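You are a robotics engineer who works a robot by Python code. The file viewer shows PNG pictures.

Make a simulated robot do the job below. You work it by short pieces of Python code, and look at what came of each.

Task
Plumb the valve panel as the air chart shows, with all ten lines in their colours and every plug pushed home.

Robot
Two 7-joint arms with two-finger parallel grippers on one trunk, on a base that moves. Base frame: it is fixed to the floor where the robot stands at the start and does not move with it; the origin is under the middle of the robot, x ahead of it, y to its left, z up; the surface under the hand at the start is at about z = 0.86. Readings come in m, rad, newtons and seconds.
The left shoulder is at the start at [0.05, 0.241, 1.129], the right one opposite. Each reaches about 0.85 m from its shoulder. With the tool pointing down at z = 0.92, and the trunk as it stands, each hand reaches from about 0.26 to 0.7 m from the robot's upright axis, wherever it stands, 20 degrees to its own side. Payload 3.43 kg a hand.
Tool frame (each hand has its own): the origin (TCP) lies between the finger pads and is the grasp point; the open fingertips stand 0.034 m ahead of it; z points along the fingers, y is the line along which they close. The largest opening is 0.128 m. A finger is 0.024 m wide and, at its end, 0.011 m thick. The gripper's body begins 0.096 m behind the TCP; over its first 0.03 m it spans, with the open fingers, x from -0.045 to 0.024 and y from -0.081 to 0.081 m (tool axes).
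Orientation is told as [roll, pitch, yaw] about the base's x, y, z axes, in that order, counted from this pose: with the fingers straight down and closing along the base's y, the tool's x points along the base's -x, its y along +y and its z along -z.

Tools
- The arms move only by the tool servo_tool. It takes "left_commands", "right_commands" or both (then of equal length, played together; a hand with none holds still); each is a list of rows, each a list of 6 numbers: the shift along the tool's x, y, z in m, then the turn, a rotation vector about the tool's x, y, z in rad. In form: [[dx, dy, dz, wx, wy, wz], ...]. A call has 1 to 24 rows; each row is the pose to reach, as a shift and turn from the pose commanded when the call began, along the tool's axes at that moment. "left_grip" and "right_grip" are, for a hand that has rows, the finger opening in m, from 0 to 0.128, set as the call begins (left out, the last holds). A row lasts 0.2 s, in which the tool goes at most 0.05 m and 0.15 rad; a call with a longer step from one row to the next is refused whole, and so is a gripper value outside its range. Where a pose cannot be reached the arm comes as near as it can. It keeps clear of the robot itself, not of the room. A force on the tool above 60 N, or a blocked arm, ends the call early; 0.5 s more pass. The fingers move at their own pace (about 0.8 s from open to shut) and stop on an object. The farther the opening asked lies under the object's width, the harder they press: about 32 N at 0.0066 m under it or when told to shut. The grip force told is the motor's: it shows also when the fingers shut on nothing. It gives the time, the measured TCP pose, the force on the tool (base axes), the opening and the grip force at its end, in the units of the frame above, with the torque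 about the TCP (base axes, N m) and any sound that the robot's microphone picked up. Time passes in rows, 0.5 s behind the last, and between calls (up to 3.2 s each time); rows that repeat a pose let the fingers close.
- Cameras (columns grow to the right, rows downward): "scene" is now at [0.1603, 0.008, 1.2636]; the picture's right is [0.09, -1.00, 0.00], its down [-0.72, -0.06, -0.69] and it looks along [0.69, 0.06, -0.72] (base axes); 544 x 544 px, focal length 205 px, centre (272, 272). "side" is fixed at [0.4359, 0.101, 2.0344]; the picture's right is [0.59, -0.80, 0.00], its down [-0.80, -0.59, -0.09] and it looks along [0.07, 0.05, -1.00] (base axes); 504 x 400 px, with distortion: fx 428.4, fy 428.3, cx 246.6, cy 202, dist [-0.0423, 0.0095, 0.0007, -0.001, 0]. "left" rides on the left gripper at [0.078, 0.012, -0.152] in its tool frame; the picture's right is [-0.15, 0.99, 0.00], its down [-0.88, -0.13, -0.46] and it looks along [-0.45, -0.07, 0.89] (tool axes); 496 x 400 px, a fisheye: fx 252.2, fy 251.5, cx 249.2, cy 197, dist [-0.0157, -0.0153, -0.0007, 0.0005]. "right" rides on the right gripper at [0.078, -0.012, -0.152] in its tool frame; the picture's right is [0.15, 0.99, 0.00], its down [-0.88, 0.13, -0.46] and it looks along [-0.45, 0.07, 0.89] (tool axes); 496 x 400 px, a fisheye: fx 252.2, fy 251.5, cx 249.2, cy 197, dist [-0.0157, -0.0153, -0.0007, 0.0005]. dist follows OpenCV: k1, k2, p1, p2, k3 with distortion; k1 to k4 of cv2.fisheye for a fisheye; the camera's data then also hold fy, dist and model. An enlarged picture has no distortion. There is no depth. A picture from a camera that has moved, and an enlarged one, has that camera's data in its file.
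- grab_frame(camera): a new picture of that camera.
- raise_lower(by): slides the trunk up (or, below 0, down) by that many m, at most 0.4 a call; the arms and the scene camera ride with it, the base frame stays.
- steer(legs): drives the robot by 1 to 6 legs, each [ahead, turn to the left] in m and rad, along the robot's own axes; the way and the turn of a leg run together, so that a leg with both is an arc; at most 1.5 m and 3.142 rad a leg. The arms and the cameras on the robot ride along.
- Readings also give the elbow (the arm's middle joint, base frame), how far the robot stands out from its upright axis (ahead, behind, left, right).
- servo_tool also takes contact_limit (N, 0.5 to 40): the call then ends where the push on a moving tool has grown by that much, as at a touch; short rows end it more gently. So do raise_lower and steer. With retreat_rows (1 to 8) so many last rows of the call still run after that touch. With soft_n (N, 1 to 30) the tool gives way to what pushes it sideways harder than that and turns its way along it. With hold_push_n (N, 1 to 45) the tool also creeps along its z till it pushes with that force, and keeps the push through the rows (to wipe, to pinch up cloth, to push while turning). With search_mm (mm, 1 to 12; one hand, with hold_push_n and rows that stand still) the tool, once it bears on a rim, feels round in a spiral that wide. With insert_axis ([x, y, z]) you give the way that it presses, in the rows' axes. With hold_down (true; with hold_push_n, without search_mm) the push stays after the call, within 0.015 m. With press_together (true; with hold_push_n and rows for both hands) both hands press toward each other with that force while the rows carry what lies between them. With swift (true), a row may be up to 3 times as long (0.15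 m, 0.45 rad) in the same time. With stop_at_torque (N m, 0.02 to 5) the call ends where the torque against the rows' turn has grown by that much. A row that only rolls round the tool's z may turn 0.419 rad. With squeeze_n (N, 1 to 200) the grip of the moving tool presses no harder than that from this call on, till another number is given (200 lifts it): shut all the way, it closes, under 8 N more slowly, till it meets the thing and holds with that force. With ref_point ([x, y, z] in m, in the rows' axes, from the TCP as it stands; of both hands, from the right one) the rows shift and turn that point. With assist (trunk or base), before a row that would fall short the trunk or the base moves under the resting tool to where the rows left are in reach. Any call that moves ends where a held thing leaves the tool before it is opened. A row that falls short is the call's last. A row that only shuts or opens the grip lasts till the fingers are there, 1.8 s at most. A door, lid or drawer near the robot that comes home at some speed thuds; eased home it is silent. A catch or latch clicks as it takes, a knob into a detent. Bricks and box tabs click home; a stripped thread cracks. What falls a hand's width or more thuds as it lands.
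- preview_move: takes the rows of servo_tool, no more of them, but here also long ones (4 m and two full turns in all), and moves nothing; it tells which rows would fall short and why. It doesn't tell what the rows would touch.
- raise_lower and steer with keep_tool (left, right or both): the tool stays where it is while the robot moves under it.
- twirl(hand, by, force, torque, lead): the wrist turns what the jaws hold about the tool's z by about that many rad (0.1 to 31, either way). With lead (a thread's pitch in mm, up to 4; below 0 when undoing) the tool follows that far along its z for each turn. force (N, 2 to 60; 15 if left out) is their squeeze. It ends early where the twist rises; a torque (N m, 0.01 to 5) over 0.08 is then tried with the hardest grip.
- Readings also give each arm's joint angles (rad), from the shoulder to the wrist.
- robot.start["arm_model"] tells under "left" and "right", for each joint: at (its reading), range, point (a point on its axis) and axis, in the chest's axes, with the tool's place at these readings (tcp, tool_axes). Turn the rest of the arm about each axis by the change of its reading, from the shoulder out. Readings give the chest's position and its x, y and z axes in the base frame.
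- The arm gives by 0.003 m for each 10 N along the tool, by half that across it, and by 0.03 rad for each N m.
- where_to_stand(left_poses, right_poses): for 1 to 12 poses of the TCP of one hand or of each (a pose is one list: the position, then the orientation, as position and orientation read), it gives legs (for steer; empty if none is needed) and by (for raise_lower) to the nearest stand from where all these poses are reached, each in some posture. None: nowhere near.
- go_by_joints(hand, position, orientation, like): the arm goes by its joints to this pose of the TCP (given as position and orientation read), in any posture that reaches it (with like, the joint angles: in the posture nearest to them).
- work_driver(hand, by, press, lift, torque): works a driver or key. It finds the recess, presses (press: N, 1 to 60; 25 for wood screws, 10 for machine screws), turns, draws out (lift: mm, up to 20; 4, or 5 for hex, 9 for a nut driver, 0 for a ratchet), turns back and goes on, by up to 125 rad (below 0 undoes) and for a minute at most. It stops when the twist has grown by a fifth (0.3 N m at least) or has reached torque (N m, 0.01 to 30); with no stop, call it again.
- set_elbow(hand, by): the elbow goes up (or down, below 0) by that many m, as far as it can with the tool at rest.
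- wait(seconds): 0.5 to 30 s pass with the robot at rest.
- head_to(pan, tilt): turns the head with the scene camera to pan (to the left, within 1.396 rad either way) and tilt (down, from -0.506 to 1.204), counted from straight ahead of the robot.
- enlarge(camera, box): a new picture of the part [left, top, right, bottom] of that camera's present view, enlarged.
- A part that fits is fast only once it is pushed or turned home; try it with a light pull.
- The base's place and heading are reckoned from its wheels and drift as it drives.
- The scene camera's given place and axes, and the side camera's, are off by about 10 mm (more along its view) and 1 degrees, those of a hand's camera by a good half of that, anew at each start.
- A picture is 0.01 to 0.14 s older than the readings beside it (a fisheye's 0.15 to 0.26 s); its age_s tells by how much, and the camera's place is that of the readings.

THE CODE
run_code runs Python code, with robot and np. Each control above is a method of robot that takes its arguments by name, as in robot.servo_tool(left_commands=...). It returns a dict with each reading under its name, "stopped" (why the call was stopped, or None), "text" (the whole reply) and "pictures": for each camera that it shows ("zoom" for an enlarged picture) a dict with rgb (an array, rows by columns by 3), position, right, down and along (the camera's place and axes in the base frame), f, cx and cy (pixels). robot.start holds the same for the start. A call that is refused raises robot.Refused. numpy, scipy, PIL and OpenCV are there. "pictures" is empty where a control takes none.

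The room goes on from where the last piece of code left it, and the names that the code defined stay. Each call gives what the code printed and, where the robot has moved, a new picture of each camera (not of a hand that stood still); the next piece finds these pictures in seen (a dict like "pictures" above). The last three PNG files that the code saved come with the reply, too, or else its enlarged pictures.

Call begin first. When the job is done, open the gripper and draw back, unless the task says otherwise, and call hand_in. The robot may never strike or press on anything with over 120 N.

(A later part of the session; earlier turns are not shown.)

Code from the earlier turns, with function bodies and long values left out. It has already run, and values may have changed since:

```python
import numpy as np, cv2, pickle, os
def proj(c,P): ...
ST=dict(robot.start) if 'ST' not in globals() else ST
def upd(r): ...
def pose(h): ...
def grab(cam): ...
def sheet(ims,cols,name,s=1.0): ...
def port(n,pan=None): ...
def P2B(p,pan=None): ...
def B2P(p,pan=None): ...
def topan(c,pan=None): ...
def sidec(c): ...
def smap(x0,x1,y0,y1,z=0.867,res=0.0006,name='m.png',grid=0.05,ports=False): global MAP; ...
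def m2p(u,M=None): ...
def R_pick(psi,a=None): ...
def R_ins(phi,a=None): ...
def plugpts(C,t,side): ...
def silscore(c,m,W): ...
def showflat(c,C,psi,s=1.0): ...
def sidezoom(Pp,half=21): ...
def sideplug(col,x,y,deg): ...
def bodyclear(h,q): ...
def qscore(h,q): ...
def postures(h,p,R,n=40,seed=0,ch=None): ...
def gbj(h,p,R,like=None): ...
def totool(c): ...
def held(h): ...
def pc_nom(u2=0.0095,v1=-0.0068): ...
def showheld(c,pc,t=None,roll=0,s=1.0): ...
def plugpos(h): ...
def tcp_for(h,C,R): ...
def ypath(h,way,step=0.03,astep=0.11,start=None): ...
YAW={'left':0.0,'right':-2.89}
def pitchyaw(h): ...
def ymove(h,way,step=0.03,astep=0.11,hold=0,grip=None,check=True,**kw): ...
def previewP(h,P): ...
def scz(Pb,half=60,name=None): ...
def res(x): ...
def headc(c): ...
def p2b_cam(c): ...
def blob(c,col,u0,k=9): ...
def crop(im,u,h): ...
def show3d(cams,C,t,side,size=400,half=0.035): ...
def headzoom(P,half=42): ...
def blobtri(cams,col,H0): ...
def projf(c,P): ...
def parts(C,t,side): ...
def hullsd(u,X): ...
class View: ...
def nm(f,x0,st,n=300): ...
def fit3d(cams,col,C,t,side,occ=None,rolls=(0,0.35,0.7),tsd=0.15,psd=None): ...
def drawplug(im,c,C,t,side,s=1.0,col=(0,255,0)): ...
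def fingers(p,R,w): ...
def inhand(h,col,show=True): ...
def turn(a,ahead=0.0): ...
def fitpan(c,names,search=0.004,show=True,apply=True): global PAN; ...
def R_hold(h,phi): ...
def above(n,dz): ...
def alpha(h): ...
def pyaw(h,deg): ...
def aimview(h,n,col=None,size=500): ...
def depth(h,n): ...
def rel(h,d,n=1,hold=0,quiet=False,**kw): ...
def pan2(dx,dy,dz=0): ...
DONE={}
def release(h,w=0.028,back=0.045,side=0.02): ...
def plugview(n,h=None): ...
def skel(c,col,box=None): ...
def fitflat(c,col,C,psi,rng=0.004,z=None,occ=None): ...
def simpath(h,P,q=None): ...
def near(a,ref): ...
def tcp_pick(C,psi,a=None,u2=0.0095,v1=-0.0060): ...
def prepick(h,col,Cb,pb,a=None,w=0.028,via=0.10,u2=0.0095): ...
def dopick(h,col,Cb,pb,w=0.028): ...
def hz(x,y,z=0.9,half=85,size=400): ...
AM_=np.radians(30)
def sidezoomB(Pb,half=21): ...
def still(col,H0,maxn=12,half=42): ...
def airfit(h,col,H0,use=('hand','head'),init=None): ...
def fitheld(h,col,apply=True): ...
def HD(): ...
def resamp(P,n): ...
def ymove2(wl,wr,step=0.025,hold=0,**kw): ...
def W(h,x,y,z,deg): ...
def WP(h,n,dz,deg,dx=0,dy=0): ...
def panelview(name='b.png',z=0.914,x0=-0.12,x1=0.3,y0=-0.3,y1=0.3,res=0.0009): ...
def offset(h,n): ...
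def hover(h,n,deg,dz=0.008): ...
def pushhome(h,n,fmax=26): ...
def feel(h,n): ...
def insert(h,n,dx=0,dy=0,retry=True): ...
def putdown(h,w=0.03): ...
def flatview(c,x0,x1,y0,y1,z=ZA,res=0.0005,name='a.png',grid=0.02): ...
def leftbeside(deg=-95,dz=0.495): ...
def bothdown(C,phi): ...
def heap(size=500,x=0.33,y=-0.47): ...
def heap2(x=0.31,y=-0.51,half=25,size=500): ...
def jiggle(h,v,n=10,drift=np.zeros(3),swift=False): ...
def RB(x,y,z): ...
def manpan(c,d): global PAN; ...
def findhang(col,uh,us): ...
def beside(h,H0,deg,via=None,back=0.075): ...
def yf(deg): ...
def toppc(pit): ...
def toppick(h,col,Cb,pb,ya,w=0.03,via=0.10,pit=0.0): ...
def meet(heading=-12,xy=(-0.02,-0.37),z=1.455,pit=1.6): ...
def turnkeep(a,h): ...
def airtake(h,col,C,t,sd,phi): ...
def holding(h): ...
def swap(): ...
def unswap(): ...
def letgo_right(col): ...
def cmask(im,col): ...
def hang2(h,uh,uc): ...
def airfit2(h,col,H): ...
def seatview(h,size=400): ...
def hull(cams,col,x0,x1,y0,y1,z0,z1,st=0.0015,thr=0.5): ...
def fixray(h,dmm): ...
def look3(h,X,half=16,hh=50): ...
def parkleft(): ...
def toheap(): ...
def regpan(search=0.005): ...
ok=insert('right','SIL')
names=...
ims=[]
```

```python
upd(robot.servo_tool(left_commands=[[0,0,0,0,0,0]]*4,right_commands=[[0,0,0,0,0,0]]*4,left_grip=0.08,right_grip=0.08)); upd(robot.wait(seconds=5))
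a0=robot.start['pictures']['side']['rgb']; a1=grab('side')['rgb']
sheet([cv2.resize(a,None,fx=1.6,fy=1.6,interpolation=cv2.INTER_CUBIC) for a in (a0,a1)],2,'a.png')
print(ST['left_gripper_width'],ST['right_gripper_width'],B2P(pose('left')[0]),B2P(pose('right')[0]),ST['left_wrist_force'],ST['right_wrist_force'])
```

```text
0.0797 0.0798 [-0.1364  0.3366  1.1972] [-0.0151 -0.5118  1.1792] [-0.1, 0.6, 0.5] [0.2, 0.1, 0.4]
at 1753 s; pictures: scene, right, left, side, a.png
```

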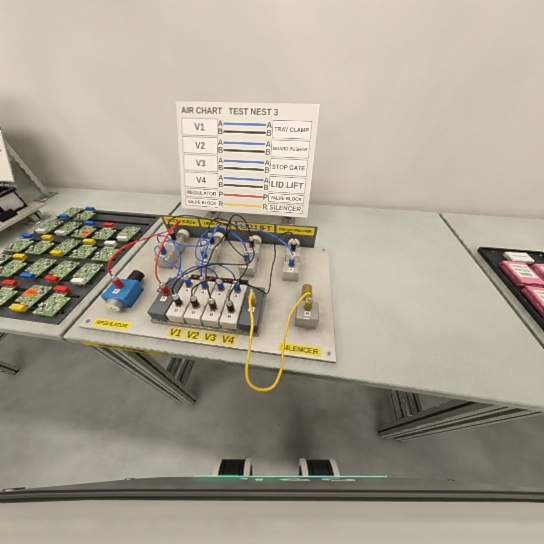

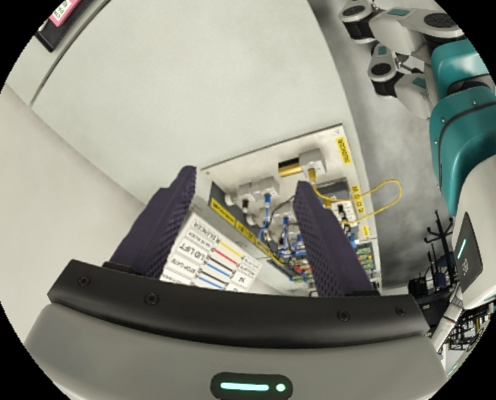

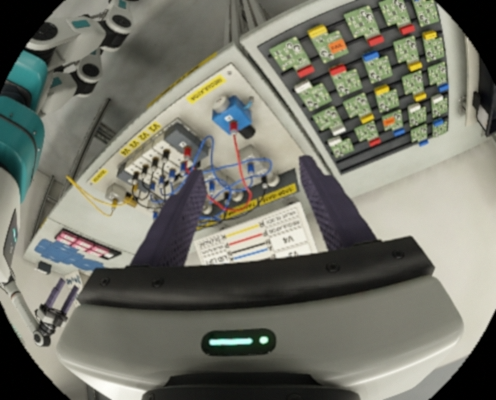

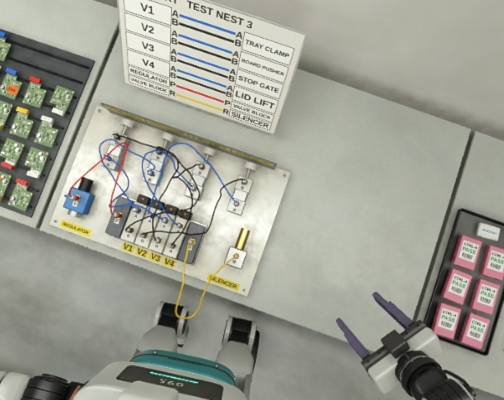

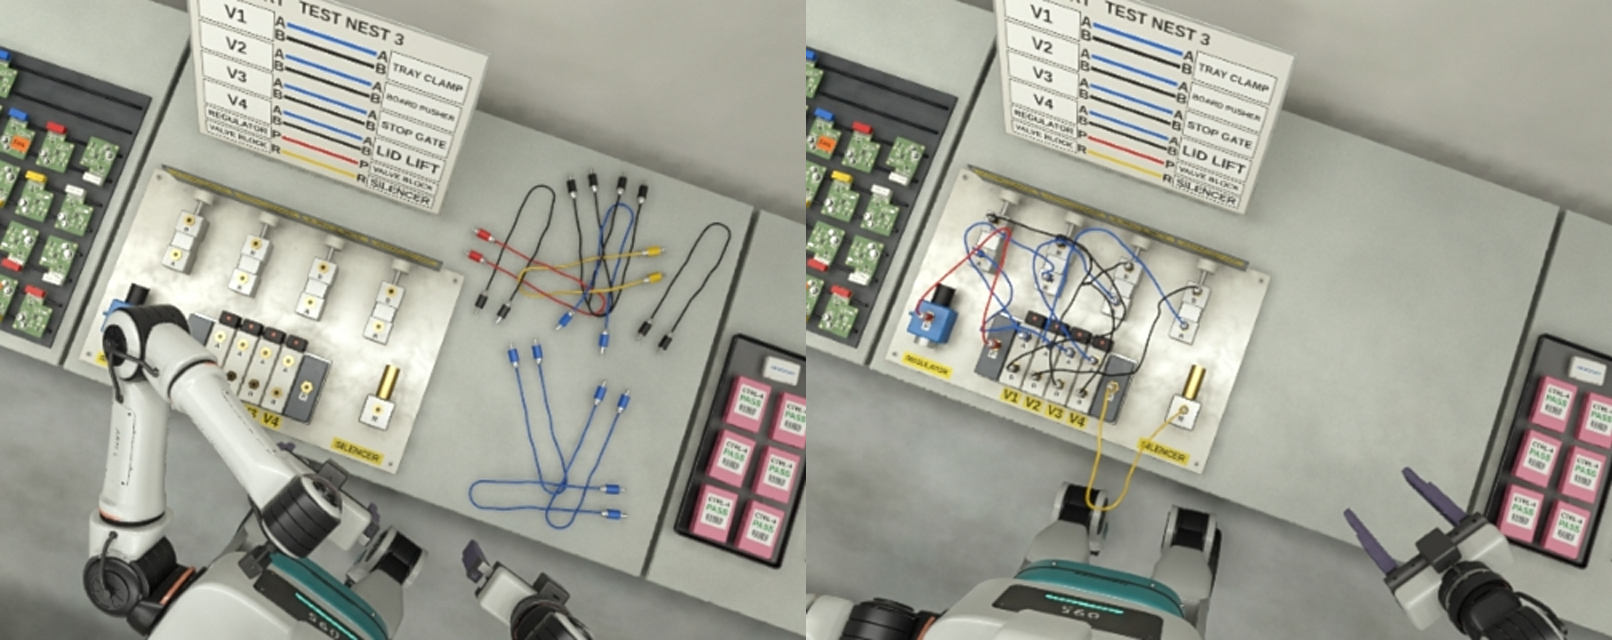

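Request:
hand_in()

```text
Handed in.
```

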